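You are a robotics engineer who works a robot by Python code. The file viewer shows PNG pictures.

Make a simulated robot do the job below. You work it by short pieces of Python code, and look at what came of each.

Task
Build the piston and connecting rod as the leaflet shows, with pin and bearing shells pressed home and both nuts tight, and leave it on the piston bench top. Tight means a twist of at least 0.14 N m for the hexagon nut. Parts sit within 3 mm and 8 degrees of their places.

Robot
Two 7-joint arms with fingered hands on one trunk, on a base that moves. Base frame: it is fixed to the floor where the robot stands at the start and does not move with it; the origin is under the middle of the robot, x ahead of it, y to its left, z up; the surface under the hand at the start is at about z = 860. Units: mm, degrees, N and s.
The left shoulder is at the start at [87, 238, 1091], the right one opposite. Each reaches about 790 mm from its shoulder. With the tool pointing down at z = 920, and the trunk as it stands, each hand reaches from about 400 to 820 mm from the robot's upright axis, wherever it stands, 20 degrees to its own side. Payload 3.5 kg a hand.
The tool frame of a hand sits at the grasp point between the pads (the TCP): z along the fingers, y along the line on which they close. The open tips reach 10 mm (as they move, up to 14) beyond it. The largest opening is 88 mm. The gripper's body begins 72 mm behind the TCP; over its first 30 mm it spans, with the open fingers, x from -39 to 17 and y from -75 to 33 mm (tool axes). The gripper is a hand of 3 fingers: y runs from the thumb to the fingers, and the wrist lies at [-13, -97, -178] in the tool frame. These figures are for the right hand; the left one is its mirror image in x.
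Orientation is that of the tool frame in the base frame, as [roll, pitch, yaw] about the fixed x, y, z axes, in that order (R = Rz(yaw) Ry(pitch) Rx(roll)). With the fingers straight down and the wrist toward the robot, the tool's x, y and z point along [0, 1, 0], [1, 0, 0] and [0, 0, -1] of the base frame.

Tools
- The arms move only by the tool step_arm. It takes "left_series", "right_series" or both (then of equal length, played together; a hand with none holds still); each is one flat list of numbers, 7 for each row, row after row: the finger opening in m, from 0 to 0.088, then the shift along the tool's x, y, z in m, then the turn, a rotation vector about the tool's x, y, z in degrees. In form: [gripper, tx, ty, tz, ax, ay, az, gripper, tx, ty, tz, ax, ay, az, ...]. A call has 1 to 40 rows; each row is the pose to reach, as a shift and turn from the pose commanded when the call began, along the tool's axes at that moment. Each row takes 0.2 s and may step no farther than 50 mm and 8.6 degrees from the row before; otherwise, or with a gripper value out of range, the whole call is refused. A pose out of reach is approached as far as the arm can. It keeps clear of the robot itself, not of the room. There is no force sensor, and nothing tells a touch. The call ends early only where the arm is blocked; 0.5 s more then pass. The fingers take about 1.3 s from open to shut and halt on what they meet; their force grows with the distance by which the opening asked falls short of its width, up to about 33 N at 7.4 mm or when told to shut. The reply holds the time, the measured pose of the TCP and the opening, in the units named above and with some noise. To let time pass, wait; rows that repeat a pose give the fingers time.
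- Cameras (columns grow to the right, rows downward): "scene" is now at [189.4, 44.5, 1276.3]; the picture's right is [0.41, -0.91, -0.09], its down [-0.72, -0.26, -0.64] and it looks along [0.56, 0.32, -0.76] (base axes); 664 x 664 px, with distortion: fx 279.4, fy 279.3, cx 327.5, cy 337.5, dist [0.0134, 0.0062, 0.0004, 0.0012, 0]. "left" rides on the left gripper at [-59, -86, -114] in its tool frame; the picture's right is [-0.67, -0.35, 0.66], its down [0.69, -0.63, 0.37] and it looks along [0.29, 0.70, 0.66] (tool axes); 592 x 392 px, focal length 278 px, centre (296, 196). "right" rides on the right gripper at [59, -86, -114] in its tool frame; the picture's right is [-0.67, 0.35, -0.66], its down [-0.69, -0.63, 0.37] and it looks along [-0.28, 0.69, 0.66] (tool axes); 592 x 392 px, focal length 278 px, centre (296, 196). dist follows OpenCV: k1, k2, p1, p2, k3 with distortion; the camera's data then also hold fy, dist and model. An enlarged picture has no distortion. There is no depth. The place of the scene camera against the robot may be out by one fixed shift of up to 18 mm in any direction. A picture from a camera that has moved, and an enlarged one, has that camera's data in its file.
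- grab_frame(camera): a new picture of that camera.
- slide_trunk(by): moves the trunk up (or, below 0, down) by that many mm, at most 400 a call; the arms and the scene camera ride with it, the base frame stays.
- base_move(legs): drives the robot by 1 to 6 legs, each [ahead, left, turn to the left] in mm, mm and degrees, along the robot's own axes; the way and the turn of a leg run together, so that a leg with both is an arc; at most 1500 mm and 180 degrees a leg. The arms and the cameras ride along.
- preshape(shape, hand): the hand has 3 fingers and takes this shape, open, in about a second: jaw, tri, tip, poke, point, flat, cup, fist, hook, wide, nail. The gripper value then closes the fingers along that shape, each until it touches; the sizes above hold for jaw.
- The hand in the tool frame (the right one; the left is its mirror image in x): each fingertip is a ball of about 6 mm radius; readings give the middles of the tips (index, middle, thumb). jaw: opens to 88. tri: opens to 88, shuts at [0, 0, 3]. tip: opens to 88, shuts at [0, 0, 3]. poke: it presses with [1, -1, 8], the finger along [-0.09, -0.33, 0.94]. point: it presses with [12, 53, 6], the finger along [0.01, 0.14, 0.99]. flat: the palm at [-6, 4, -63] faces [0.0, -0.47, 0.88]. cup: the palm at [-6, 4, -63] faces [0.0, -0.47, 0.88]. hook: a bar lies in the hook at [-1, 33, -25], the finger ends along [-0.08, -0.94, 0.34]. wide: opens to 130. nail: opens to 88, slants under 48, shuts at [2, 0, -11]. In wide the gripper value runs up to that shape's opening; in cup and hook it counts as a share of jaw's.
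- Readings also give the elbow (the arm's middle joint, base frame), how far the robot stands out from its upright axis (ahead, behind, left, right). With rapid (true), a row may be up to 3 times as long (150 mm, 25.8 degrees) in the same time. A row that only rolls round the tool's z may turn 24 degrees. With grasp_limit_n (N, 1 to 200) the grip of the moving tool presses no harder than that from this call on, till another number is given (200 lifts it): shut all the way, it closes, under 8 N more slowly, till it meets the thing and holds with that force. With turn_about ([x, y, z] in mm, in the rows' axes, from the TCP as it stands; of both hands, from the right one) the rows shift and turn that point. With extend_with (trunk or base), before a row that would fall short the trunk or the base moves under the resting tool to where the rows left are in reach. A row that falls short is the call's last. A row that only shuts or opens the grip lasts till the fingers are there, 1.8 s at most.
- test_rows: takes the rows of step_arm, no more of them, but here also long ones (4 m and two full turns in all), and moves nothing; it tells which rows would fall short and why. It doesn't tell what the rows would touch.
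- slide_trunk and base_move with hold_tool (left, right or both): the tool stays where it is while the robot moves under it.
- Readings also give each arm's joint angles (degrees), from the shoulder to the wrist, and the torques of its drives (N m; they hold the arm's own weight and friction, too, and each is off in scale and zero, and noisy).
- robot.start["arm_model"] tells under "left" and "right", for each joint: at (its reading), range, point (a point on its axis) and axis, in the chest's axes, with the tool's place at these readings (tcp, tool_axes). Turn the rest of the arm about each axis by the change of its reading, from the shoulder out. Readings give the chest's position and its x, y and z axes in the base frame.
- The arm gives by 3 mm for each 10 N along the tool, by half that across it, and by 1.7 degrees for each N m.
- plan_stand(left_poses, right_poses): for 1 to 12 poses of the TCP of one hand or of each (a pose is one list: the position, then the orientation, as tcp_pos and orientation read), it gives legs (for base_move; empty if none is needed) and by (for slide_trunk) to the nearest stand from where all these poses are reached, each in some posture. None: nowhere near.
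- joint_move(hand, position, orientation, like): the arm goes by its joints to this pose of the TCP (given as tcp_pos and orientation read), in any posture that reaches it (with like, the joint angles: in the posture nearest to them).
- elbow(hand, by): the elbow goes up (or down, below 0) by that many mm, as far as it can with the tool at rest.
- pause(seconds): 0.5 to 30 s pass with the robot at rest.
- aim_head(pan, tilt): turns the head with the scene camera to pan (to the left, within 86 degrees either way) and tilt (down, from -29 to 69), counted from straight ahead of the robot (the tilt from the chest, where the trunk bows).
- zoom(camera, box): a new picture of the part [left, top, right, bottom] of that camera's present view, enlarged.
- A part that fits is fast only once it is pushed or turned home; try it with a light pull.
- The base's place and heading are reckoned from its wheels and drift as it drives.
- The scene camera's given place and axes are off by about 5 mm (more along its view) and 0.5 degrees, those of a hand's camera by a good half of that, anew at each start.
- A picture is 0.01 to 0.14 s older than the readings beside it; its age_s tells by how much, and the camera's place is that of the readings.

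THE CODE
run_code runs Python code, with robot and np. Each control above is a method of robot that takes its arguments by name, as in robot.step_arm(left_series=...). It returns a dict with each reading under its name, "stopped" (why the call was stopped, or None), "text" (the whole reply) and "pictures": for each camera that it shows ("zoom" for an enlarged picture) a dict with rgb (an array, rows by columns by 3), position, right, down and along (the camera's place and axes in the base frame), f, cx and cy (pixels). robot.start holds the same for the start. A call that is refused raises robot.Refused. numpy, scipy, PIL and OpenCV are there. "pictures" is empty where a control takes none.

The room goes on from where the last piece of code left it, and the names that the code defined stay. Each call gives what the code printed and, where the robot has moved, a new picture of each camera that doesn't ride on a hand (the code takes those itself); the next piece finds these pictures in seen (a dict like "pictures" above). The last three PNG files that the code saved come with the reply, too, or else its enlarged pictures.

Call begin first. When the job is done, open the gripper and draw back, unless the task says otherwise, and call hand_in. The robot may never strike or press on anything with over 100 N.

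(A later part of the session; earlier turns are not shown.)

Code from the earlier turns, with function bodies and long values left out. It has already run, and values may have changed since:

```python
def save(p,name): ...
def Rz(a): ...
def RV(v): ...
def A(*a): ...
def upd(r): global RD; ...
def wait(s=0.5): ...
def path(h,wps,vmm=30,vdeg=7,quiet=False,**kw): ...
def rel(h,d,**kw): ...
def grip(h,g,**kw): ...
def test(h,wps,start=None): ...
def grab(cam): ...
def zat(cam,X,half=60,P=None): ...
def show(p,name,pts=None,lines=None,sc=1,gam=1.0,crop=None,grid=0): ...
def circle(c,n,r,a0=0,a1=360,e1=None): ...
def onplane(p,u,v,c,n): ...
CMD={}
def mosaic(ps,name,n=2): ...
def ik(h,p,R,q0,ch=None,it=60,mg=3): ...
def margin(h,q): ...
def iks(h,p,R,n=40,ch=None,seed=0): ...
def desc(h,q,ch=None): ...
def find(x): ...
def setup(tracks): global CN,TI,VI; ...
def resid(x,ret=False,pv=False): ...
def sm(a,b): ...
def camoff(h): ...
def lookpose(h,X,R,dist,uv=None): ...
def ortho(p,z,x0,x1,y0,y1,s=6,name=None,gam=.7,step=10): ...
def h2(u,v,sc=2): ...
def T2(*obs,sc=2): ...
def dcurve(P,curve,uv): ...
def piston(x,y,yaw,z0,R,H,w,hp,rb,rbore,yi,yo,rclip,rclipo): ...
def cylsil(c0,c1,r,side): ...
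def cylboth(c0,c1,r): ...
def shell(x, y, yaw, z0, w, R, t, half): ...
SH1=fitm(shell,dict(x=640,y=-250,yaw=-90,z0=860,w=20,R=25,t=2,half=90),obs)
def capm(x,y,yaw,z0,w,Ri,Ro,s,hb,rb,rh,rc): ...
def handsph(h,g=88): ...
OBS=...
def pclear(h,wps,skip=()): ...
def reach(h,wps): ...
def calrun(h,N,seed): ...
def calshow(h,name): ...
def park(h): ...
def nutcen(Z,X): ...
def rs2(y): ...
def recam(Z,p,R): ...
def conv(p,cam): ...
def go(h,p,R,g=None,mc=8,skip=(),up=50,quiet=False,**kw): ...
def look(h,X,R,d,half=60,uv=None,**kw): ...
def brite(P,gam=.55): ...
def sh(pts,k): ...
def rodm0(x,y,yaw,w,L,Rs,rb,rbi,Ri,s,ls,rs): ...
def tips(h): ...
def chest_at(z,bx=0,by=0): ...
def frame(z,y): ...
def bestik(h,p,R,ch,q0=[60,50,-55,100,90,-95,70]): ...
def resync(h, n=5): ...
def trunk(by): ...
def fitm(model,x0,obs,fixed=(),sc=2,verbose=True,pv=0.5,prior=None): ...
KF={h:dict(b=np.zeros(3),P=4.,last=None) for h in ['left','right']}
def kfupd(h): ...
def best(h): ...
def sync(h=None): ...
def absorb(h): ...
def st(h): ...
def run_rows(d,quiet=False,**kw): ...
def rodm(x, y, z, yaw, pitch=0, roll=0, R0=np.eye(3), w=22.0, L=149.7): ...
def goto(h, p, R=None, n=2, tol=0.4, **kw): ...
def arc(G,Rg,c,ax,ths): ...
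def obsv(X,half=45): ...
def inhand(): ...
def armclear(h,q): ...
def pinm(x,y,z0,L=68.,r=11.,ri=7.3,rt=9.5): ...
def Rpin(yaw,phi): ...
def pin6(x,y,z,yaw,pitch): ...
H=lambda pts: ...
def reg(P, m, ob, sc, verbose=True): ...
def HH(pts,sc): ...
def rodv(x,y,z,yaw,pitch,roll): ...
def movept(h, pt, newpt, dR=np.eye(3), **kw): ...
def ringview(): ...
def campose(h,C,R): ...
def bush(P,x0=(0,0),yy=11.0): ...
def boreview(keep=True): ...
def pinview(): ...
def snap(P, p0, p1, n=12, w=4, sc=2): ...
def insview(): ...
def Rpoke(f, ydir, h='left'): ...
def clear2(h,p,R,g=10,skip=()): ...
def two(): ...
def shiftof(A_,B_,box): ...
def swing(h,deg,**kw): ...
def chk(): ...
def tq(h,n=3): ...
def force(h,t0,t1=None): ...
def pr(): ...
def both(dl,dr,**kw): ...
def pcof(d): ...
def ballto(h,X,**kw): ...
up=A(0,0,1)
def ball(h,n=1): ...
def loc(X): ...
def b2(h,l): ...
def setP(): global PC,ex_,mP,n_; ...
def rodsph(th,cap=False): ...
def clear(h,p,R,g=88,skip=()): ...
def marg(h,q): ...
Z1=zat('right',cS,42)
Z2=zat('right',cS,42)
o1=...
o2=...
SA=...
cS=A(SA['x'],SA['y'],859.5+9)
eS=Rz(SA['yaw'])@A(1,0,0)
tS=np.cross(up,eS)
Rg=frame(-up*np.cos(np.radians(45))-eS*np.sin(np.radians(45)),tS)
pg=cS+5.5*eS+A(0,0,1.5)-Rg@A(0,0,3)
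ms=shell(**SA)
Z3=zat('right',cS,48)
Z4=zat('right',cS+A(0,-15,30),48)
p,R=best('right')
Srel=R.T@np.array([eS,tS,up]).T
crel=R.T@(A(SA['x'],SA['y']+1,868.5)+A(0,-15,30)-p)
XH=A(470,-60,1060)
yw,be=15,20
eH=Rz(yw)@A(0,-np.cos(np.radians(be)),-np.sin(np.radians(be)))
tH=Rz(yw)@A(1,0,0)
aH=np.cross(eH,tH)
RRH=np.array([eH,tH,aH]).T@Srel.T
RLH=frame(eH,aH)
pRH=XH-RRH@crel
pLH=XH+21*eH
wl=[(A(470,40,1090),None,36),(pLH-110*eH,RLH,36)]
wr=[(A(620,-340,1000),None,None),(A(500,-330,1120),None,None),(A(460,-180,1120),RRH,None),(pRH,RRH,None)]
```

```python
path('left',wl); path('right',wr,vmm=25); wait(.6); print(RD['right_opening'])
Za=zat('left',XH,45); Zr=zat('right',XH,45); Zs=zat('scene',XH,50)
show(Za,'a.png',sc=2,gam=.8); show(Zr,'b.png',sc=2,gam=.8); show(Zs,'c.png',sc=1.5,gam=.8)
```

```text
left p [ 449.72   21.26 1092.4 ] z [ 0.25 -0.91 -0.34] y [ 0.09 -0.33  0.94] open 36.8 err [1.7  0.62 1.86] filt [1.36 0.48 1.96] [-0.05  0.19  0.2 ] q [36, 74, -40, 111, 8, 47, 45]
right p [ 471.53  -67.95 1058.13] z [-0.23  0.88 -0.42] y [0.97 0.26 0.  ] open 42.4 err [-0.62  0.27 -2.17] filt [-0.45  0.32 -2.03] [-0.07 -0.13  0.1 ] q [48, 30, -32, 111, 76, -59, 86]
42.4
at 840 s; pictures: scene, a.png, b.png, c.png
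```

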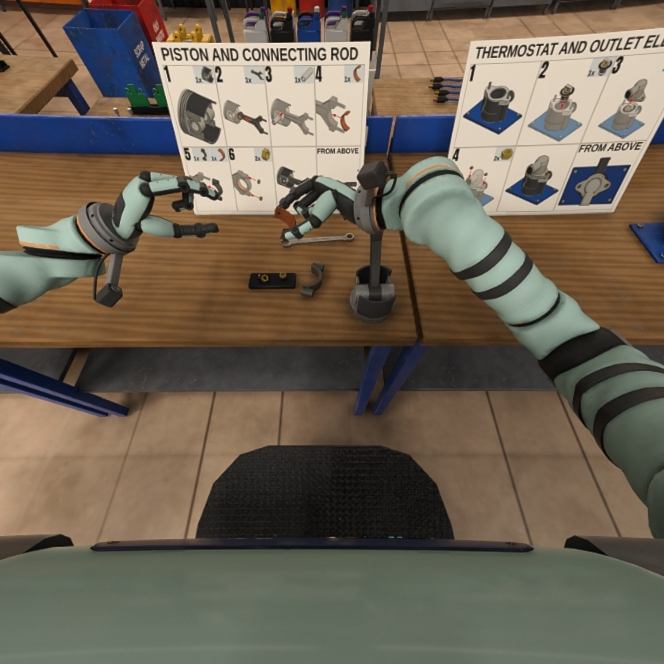

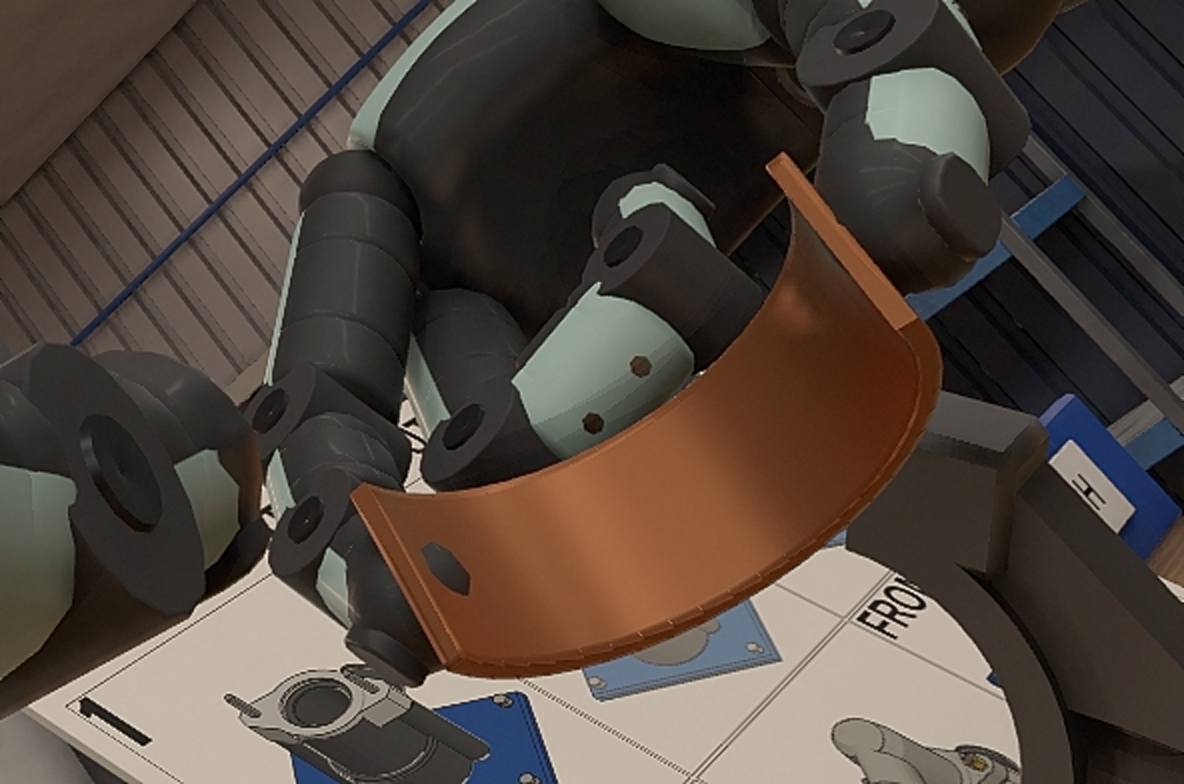

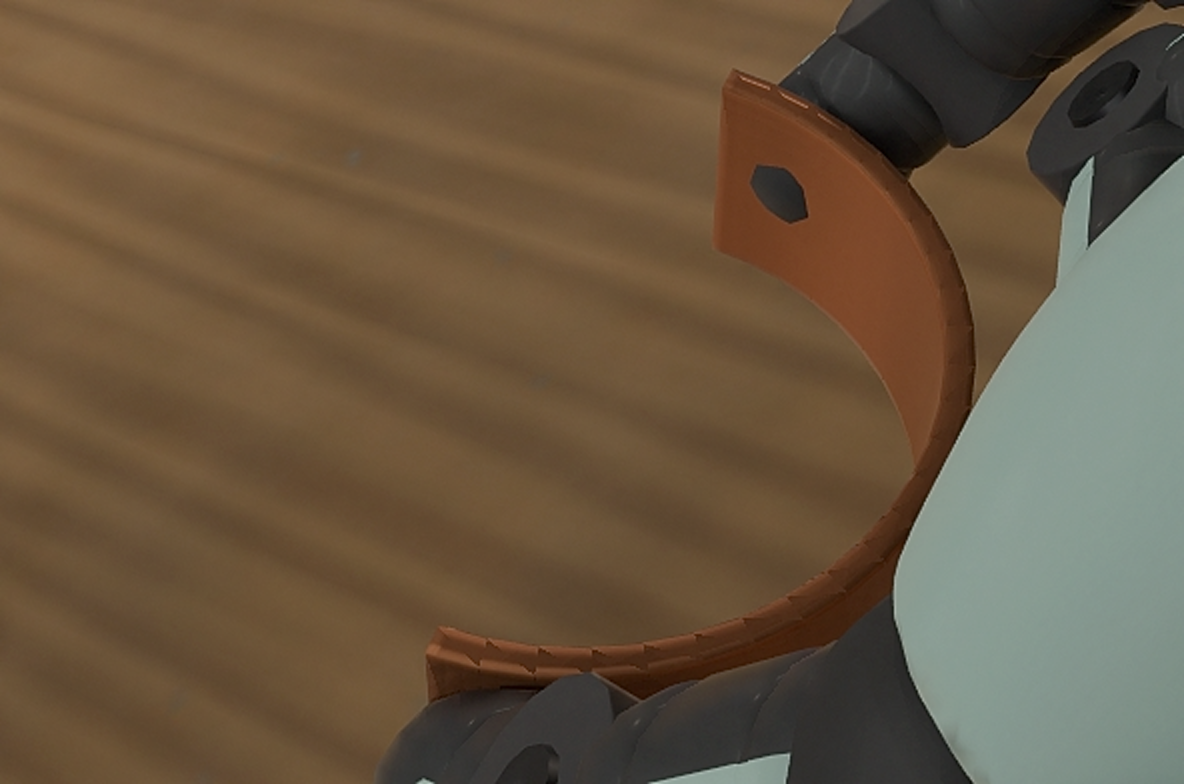

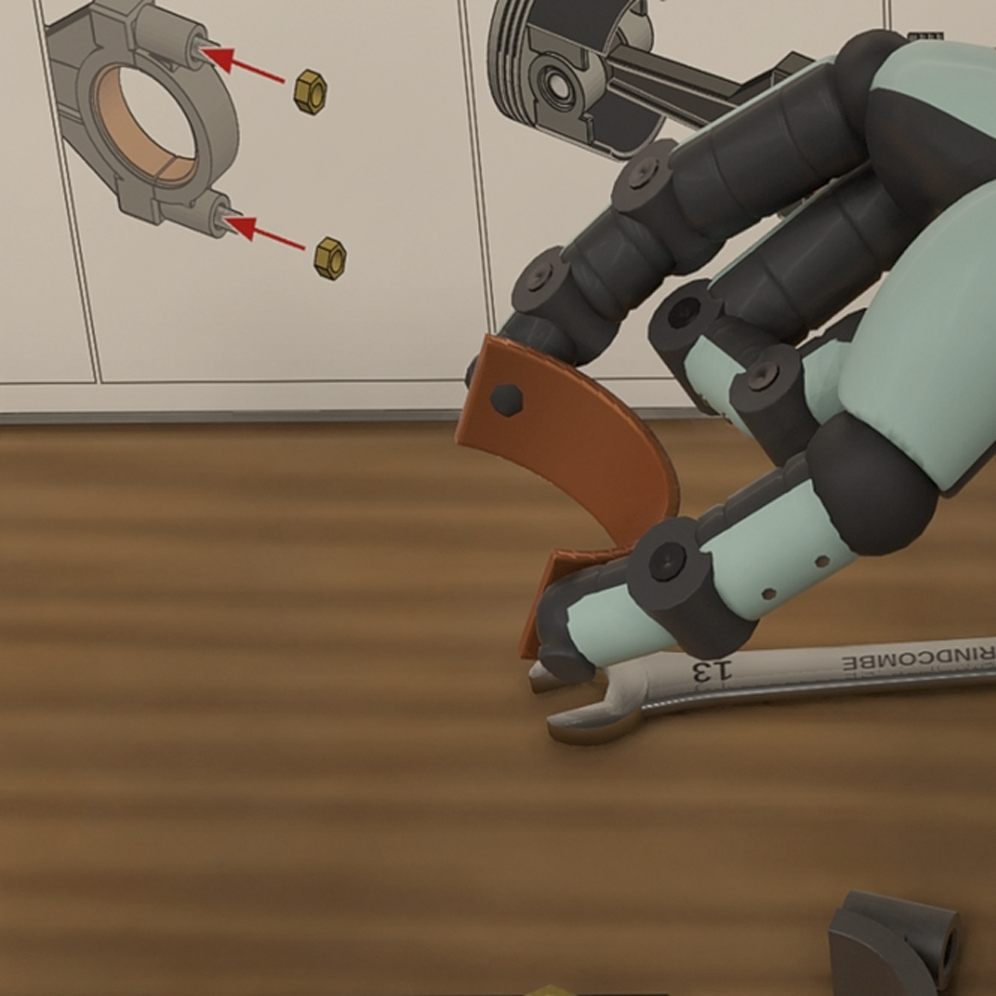

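```python
SHD=dict(w=17.9,R=24.85,t=1.85,half=88.4)
def shellm(c,S):
    e,t,a=S.T; d={}
    for n,z in [('b',-SHD['w']/2),('t',SHD['w']/2)]:
        d[n+'o']=circle(c+z*a,a,SHD['R'],-SHD['half'],SHD['half'],e); d[n+'i']=circle(c+z*a,a,SHD['R']-SHD['t'],-SHD['half'],SHD['half'],e)
        for k,i in [('0',0),('1',-1)]: d[n+'o'+k]=d[n+'o'][i]; d[n+'i'+k]=d[n+'i'][i]
    return d
def fit6(mf,c0,S0,obs,sc=2,pv=1.0,prior=None):
    m=lambda x,y,z,a,b,c: mf(c0+A(x,y,z),S0@RV(A(a,b,c)))
    d=fitm(m,dict(x=0.,y=0.,z=0.,a=0.,b=0.,c=0.),[(P,n,p) for P,o in obs for n,p in o],sc=sc,pv=pv,prior=prior)
    return c0+A(d['x'],d['y'],d['z']),S0@RV(A(d['a'],d['b'],d['c']))
oL=[('ti1',[(368,485)]),('to1',[(350,496)]),('bo1',[(447,668)]),('bi1',[(462,655)]),('ti0',[(766,167)]),('to0',[(783,151)]),('bi0',[(897,330)]),('bo0',[(917,318)]),('ti',[(450,497),(600,443),(720,355),(785,265)]),('bo',[(520,679),(650,645),(800,562),(900,465),(942,380)])]
oR=[('to1',[(735,68)]),('ti1',[(723,87)]),('bi1',[(714,248)]),('to0',[(426,655)]),('ti0',[(441,626)]),('to',[(850,130),(950,250),(974,360)]),('bi',[(800,293),(870,365),(910,450)])]
SH=np.array([eH,tH,aH]).T
c1,S1=fit6(shellm,XH,SH,[(Za,oL),(Zr,oR)])
cL,SL=fit6(shellm,XH,SH,[(Za,oL)]); cR,SR=fit6(shellm,XH,SH,[(Zr,oR)])
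print(c1,cL,cR,S1)
ZaR=reg(Za,shellm(c1,S1),oL,2); offL=ZaR['position']-Za['position']
p,R=best('right'); print('right tips in shell frame',(p+tips('right')@R.T-c1)@S1)
e1,t1,a1=S1.T; RL1=frame(e1,a1); pL1=c1+(24.0-3)*e1-offL
goto('left',pL1-38*e1,RL1); wait(.5)
Za=zat('left',c1+8*e1,45); Zr=zat('right',c1,55); Zs=zat('scene',c1,50); m=shellm(c1,S1); L=[m[k] for k in ['to','ti','bo','bi']]
show(Za,'a.png',lines=L,sc=2,gam=.8); show(Zr,'b.png',lines=L,sc=2,gam=.8); print(tips('left'))
```

```text
x=-0.45(0.72), y=0.24(0.77), z=-1.16(0.74), a=0.01(0.12), b=5.26(0.18), c=1.20(0.17)
rms [('ti1', 0.21), ('to1', 0.08), ('bo1', 0.15), ('bi1', 0.2), ('ti0', 0.05), ('to0', 0.13), ('bi0', 0.04), ('bo0', 0.11), ('ti', 0.27), ('bo', 0.13), ('to1', 0.09), ('ti1', 0.05), ('bi1', 0.06), ('to0', 0.05), ('ti0', 0.05), ('to', 0.03), ('bi', 0.05)] views [[-0.2, 0.5, 0.4], [0.2, -0.5, -0.4]]
x=-0.15(0.23), y=-0.38(0.47), z=-1.58(0.05), a=-0.06(0.19), b=5.25(0.21), c=1.35(0.47)
rms [('ti1', 0.21), ('to1', 0.08), ('bo1', 0.14), ('bi1', 0.2), ('ti0', 0.03), ('to0', 0.15), ('bi0', 0.05), ('bo0', 0.11), ('ti', 0.27), ('bo', 0.13)] views []
x=-0.63(0.27), y=0.76(0.42), z=-0.81(0.41), a=0.10(0.28), b=5.40(0.37), c=1.15(0.19)
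rms [('to1', 0.08), ('ti1', 0.07), ('bi1', 0.05), ('to0', 0.04), ('ti0', 0.06), ('to', 0.03), ('bi', 0.05)] views []
[ 469.55  -59.76 1058.84] [ 469.85  -60.38 1058.42] [ 469.37  -59.24 1059.19] [[ 0.25  0.96  0.11]
 [-0.87  0.28 -0.41]
 [-0.43  0.01  0.9 ]]
reg left [-0.2   0.41  0.41] 0.16
right tips in shell frame [[  6.38  26.87   0.63]
 [ 44.9   -3.36  35.98]
 [  5.49 -28.03   0.9 ]]
left p [ 465.44  -45.77 1065.65] z [ 0.25 -0.87 -0.42] y [ 0.11 -0.41  0.91] open 36.8 err [ 1.47 -0.55  1.93] filt [1.34 0.09 1.98] [-0.21 -0.2  -0.2 ] q [45, 65, -48, 111, 6, 32, 49]
[[ -1.1  24.5   2.9]
 [  8.6  -3.6 -39.8]
 [  0.4 -23.8   2.2]]
at 843 s; pictures: scene, a.png, b.png
```

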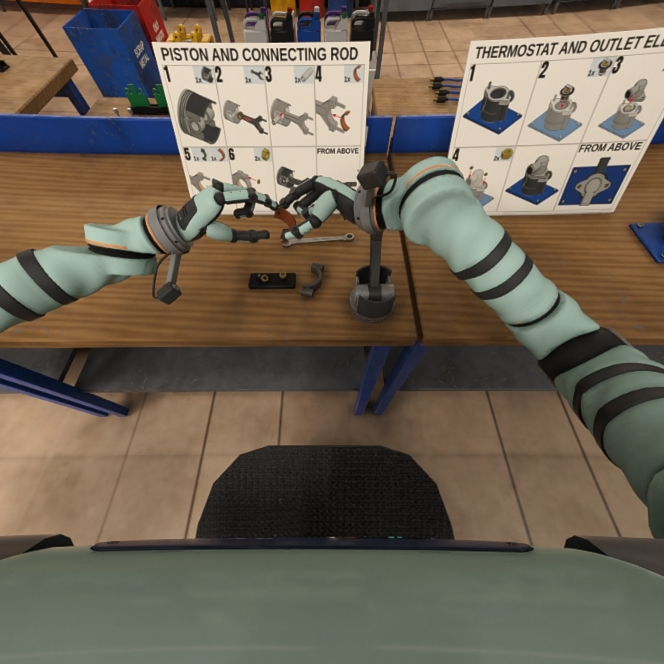

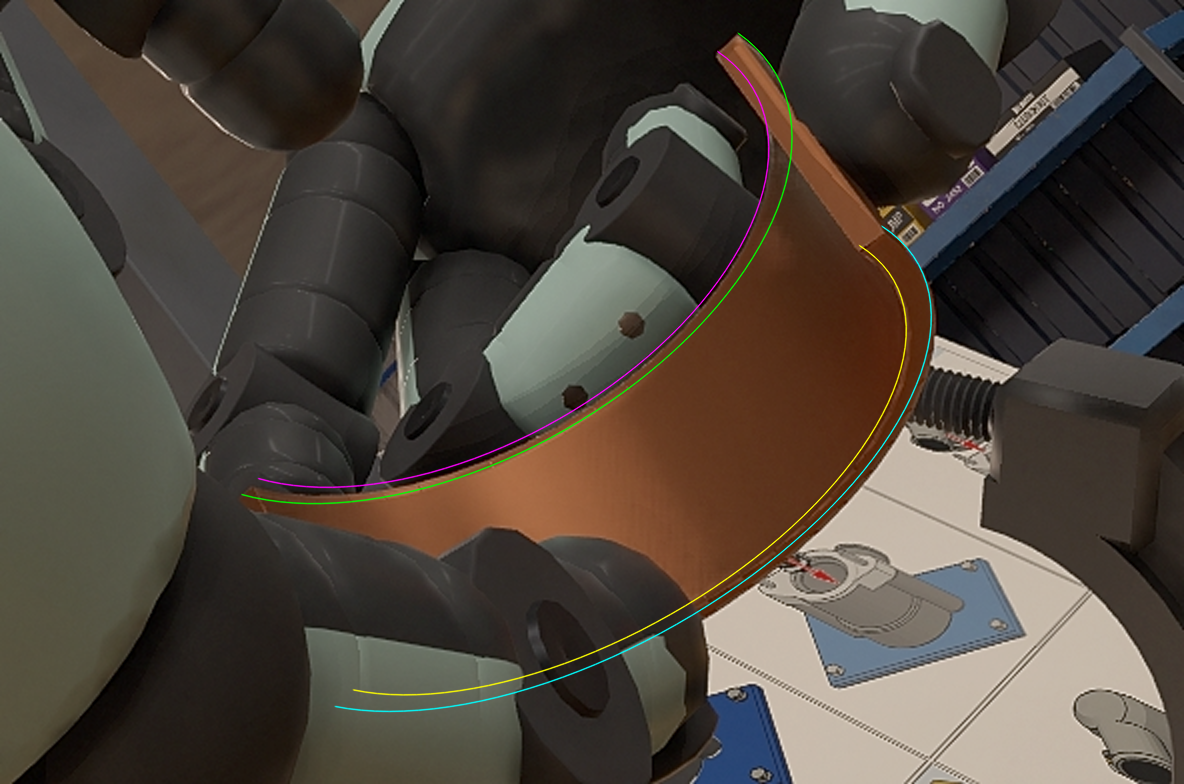

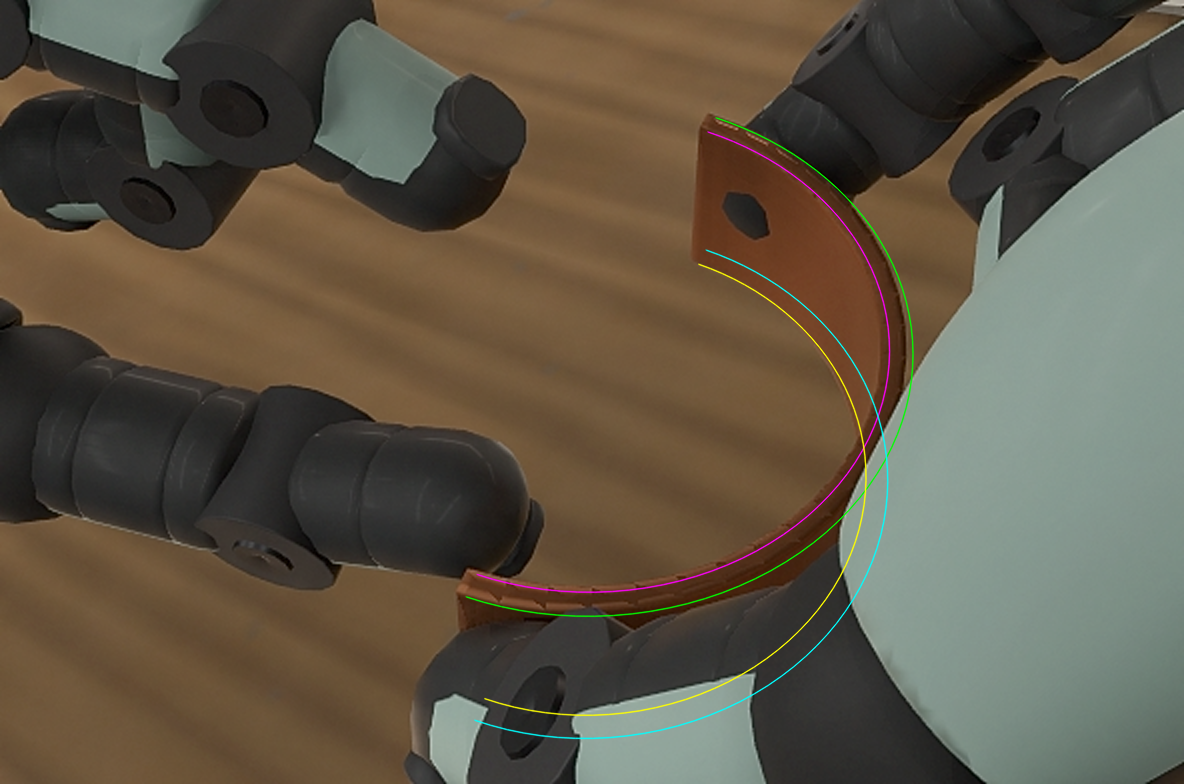

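```python
p,R=best('right')
# hub of the right middle finger: lower hub lies at tool x=-9-7, upper at -9+7
for P,uv,x in [(Za,(427,410),-16),(Za,(620,180),-16),(Zr,(1012,135),-2)]:
    X=onplane(P,*h2(*uv,2),p+x*R[:,0],R[:,0]); print('tool',R.T@(X-p),'shell',(X-c1)@S1, 'centre',(X+(-9-x)*R[:,0]-c1)@S1)
grip('left',26); print(tips('left'))
goto('left',pL1-12*e1,RL1)
Za=zat('left',c1+18*e1,35); Zr=zat('right',c1+10*e1,45); Zs=zat('scene',c1+10*e1,45)
show(Za,'a.png',sc=2,gam=.7); show(Zr,'b.png',sc=2,gam=.7); show(Zs,'c.png',sc=1.5,gam=.7)
```

```text
tool [-16.    43.1  -75.05] shell [69.29 41.28 50.33] centre [63.93 41.39 54.82]
tool [-16.    14.41 -89.18] shell [77.73 12.38 61.1 ] centre [72.36 12.49 65.59]
tool [ -2.   21.7 -25.7] shell [26.41 20.88 21.43] centre [31.78 20.78 16.93]
left p [ 465.44  -45.77 1065.65] z [ 0.25 -0.87 -0.42] y [ 0.11 -0.41  0.91] open 24.5 err [ 1.47 -0.55  1.93] filt [1.34 0.09 1.98] [-0.21 -0.2  -0.2 ] q [45, 65, -48, 111, 6, 32, 49]
[[ -0.5  19.4   4.7]
 [  7.5  -1.9 -38.6]
 [  0.1 -19.3   3.2]]
left p [ 472.29  -67.75 1054.72] z [ 0.25 -0.87 -0.42] y [ 0.11 -0.41  0.91] open 24.8 err [1.8  0.13 3.04] filt [ 1.26 -0.36  2.55] [-0.11 -0.17 -0.2 ] q [46, 61, -50, 109, 6, 30, 48]
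at 847 s; pictures: scene, a.png, b.png, c.png
```

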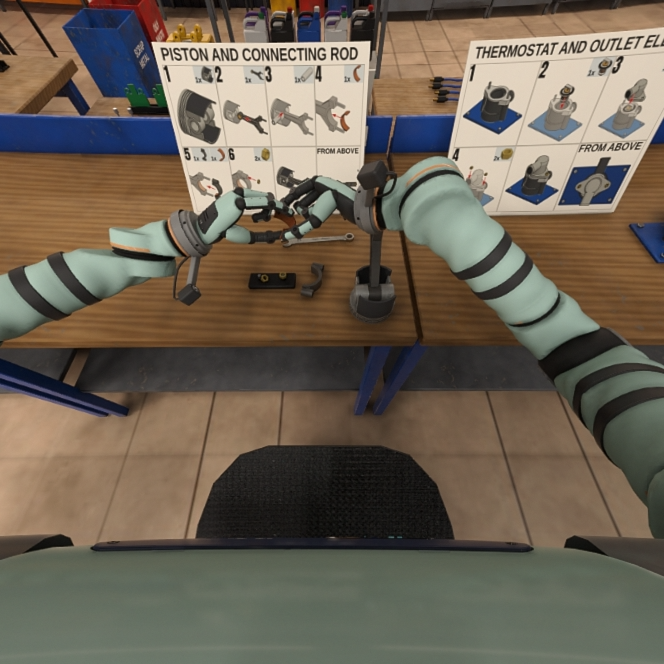

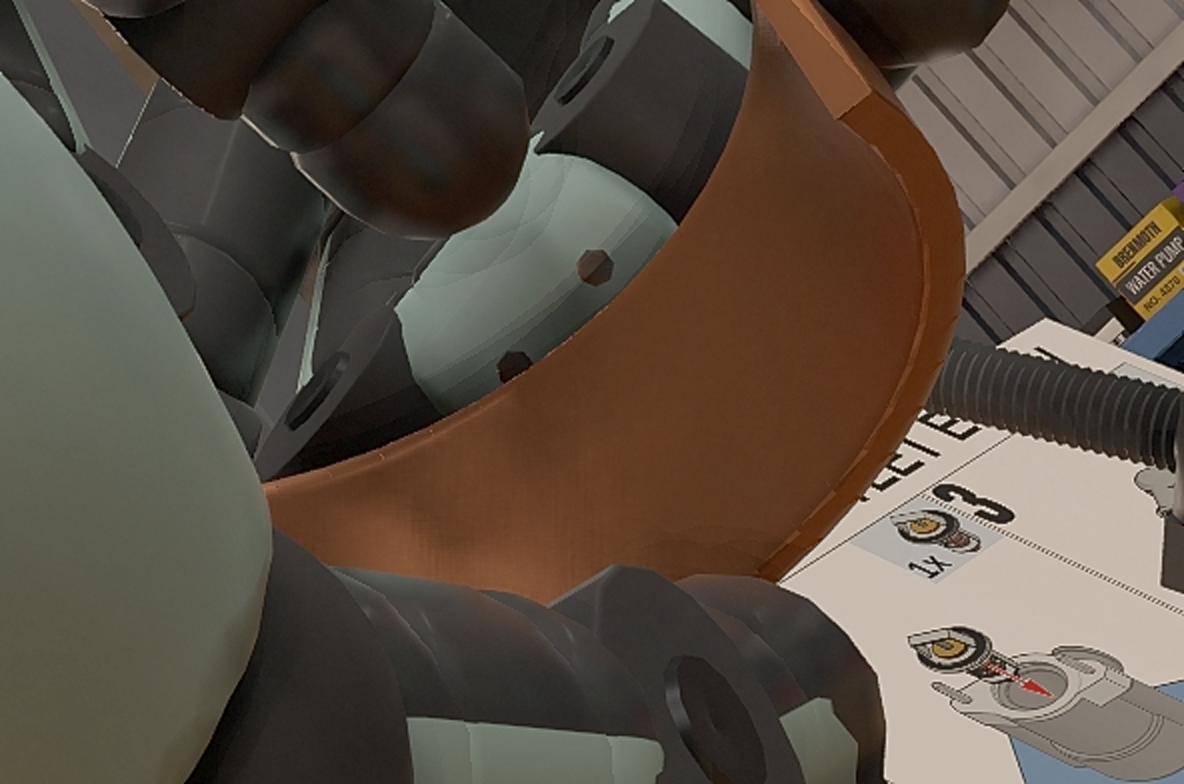

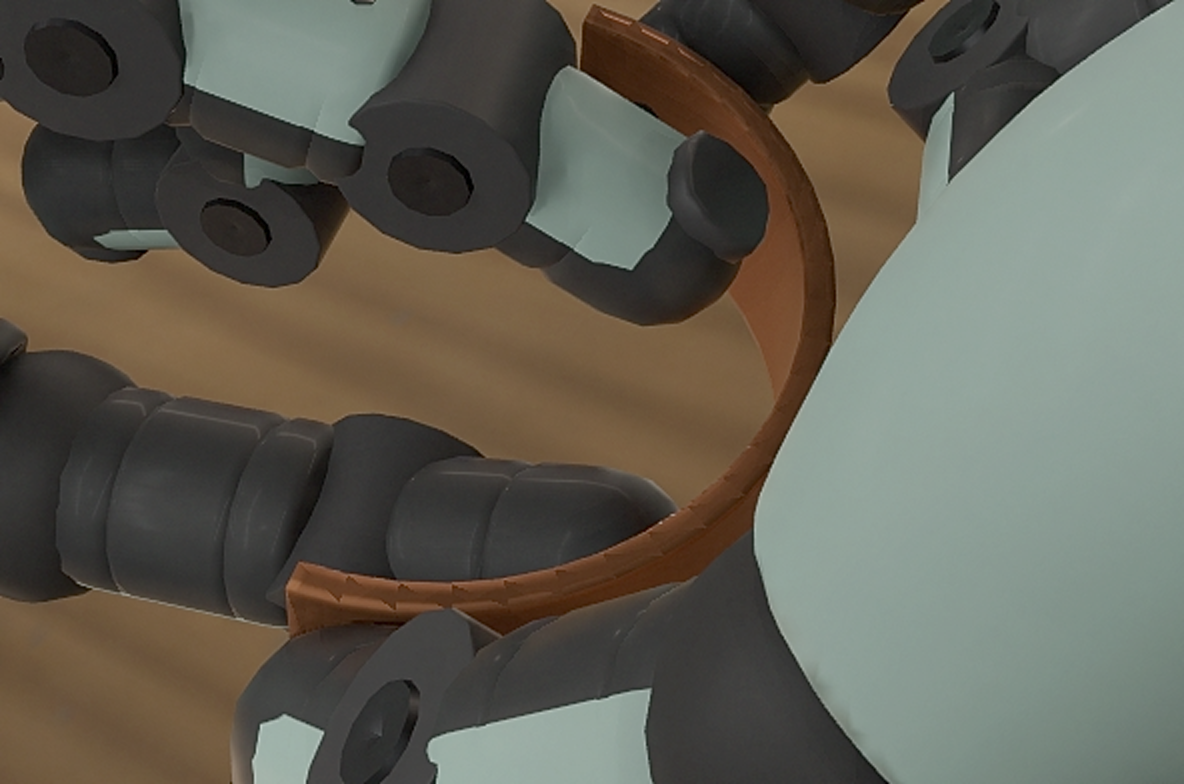

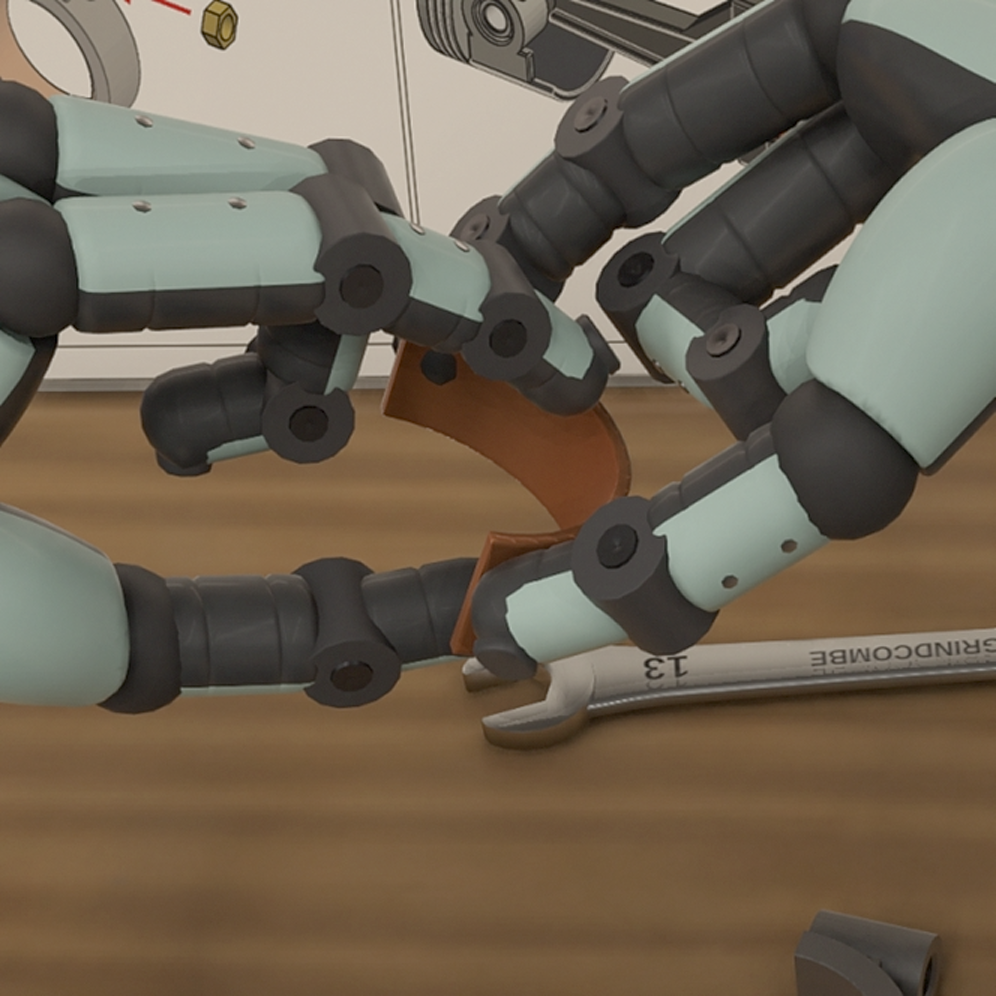

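```python
p,R=best('right'); X=onplane(Zs,*h2(721,339,1.5),p-2*R[:,0],R[:,0]); print('DIP',(X-7*R[:,0]-c1)@S1)
X=onplane(Zs,*h2(634,270,1.5),p-2*R[:,0],R[:,0]); print('PIP',(X-7*R[:,0]-c1)@S1)
grip('left',22.5); print(tips('left'))
Zr0=zat('right',c1+10*e1,45)
rel('left',6*e1,quiet=True); wait(.5)
def ltips():
    p,R=best('left'); return ((p+offL+tips('left')@R.T-c1)@S1)[[0,2]]
print(ltips())
rel('left',(23.7-ltips()[:,0].mean())*e1-ltips()[:,2].mean()*a1-ltips()[:,1].mean()*t1,quiet=True); wait(.6); print(ltips())
Za=zat('left',c1+20*e1,35); Zr=zat('right',c1+10*e1,45); Zs=zat('scene',c1+10*e1,45)
p,R=best('left'); tp=list(p+tips('left')[[0,2]]@R.T); m=shellm(c1-offL,S1); L=[m[k] for k in ['to','ti','bo','bi']]
show(Za,'a.png',sc=2,gam=.7,lines=L,pts=tp); show(Zr,'b.png',sc=2,gam=.7); show(Zs,'c.png',sc=1.5,gam=.7)
```

```text
DIP [37.25  1.74 23.93]
PIP [32.49 23.1  17.72]
left p [ 472.29  -67.75 1054.72] z [ 0.25 -0.87 -0.42] y [ 0.11 -0.41  0.91] open 22.4 err [1.7  0.15 3.04] filt [ 1.26 -0.36  2.55] [-0.21 -0.2  -0.2 ] q [46, 61, -50, 109, 6, 30, 48]
[[ -0.4  17.1   3.3]
 [  7.5  -1.9 -38.6]
 [  0.  -18.3   1.4]]
[[ 17.84  -0.6   16.96]
 [ 16.1   -0.06 -18.45]]
[[ 23.62   0.5   17.09]
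 [ 22.31   0.33 -18.31]]
at 850 s; pictures: scene, a.png, b.png, c.png
```

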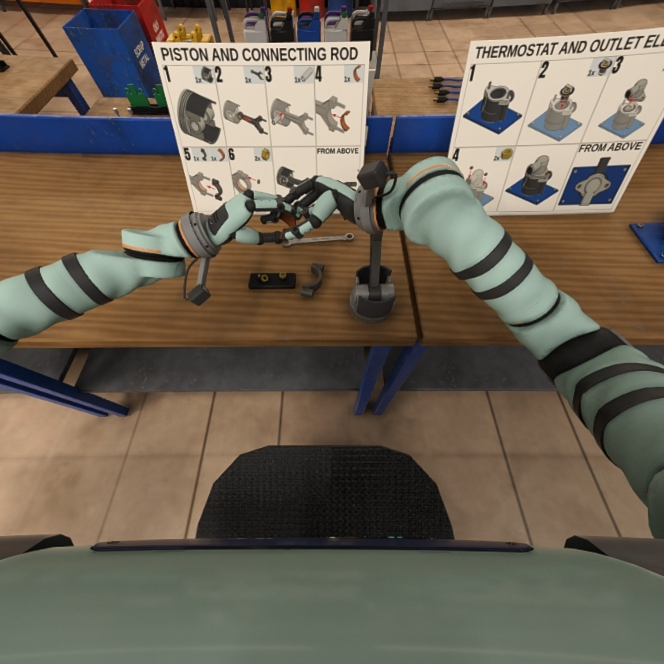

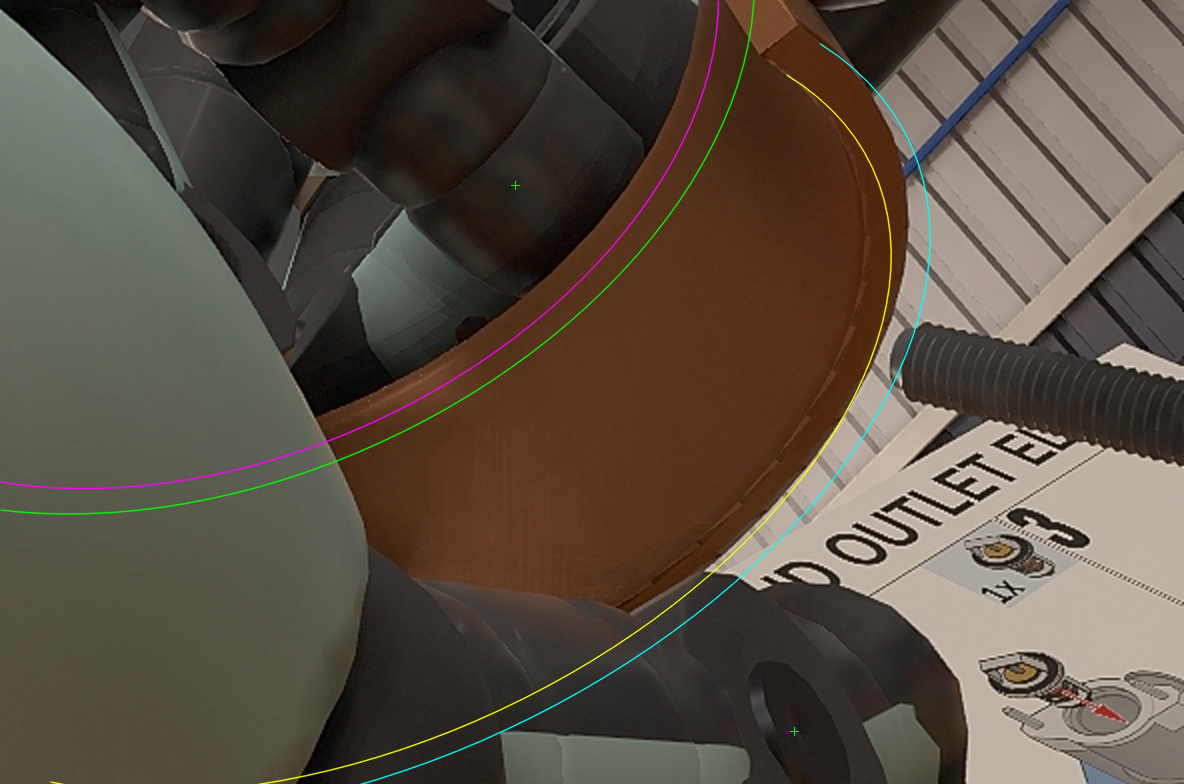

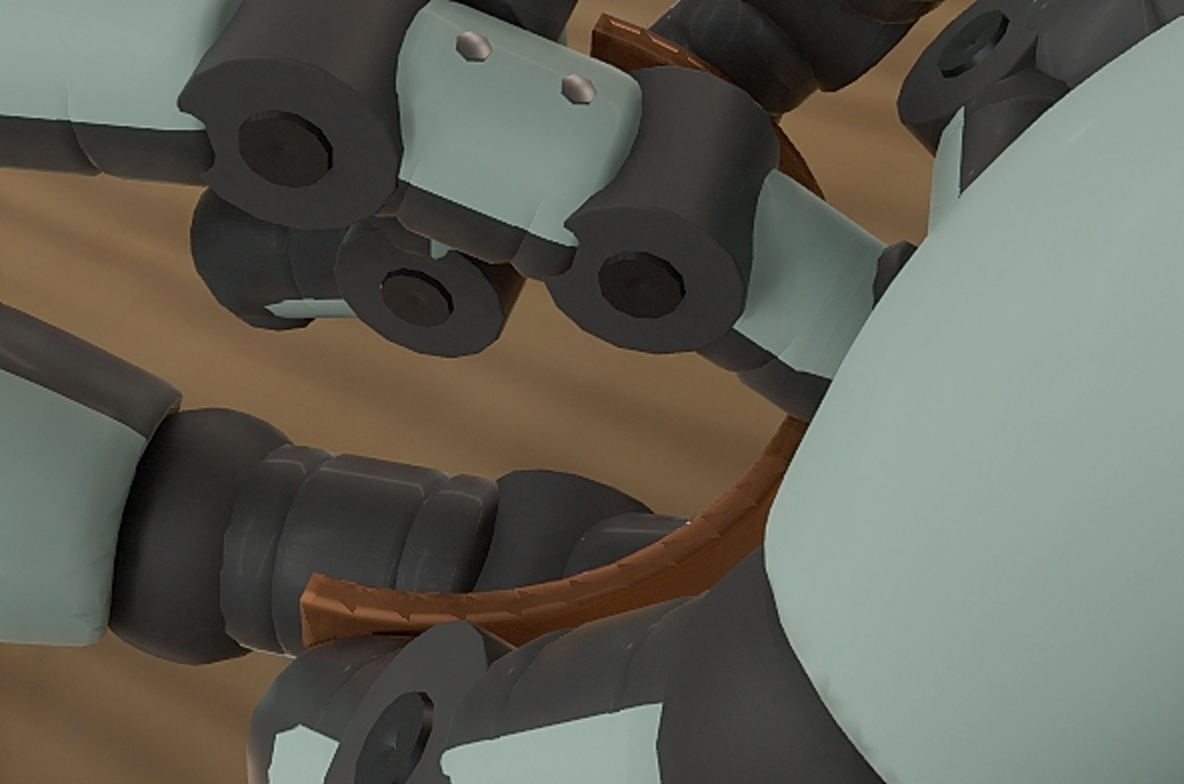

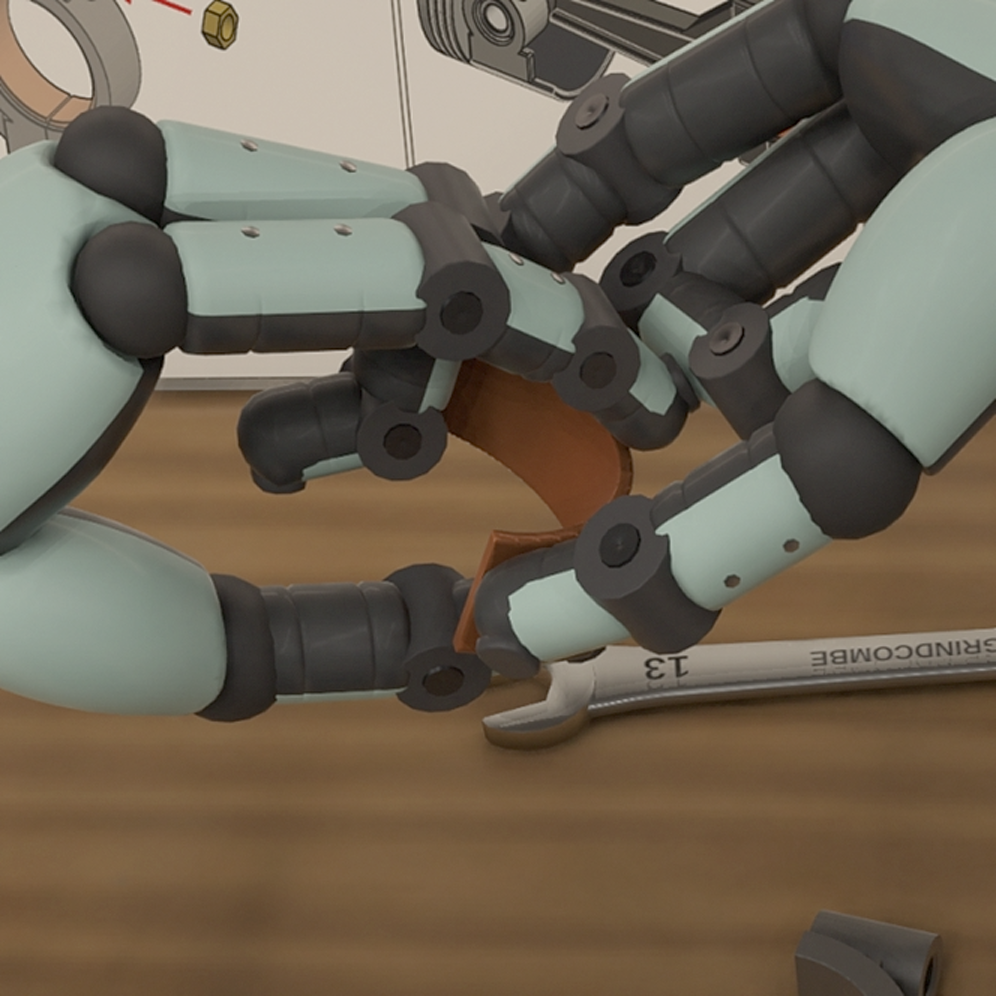

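```python
grip('left',0,grasp_limit_n=5); wait(.8); print(RD['left_opening'],tips('left'),ltips())
Za=zat('left',c1+12*e1,45); Zr=zat('right',c1+10*e1,45); Zs=zat('scene',c1+10*e1,45)
show(Za,'a.png',sc=2,gam=.7); show(Zs,'c.png',sc=1.5,gam=.7)
```

```text
left p [ 475.3   -78.19 1049.51] z [ 0.25 -0.87 -0.42] y [ 0.11 -0.41  0.91] open 15.5 err [0.63 0.47 2.09] filt [0.64 0.46 2.1 ] [-0.11 -0.17 -0.2 ] q [47, 59, -51, 108, 5, 29, 48]
9.2 [[ -1.3   3.9   0.8]
 [  7.2  -2.4 -46.9]
 [ -0.4  -8.3   1.5]] [[21.49 -1.05  3.87]
 [22.24 -0.11 -8.32]]
at 853 s; pictures: scene, a.png, c.png
```

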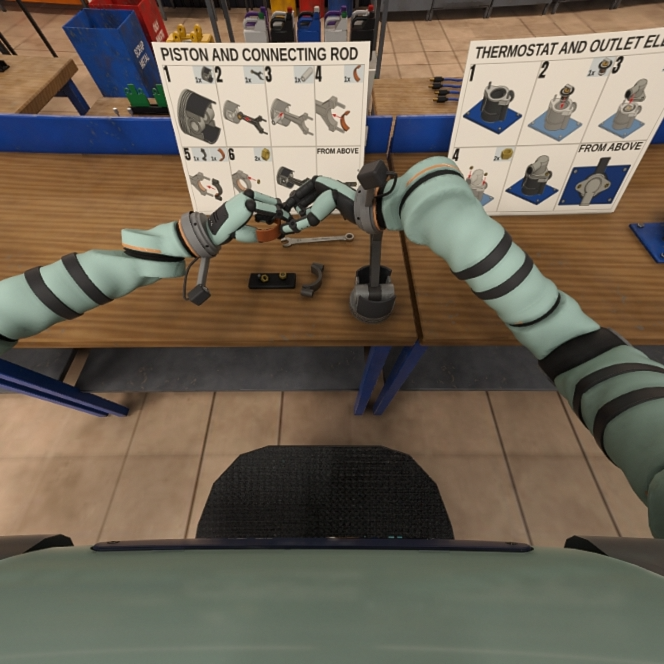

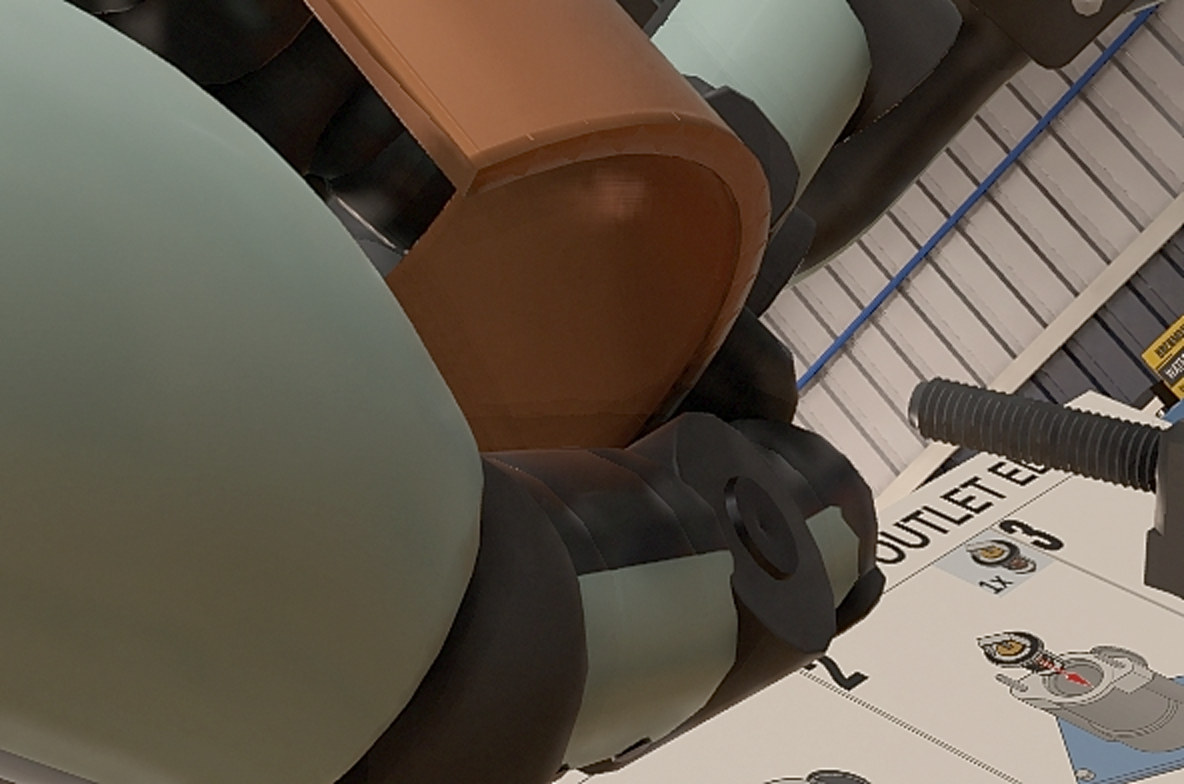

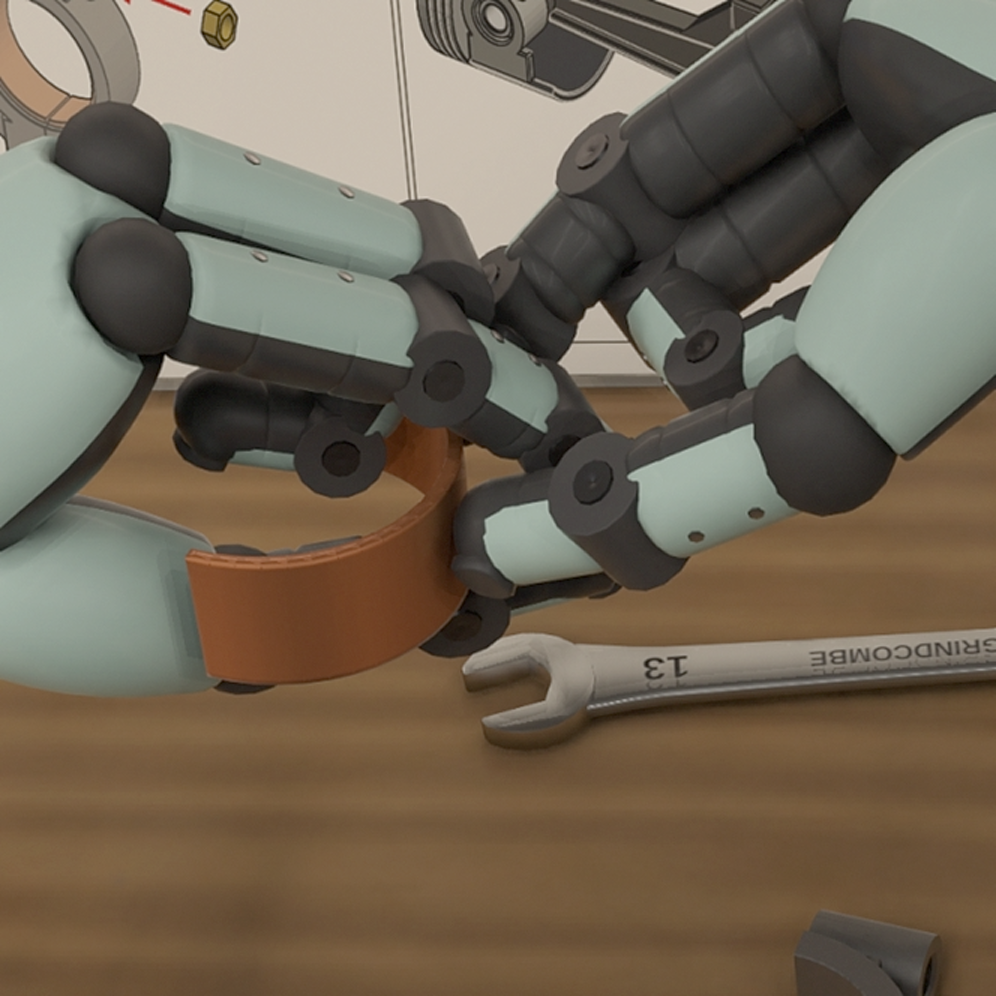

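```python
wait(.5); print(RD['left_opening'],tips('left'),RD['right_opening'],tips('right'))
cc=c1-15*e1
Za=zat('left',cc,55); Zr=zat('right',cc,55); Zs=zat('scene',cc,45)
show(Za,'a.png',sc=2,gam=.7); show(Zr,'b.png',sc=2,gam=.7); show(Zs,'c.png',sc=1.5,gam=.7)
```

```text
6.0 [[ -0.5   3.9   1.3]
 [  6.7  -2.  -46.7]
 [ -0.8  -7.2   1. ]] 20.2 [[  0.9  12.6   3.3]
 [ -5.9  -3.  -45. ]
 [  1.1 -14.3   2.2]]
at 853 s; pictures: scene, a.png, b.png, c.png
```

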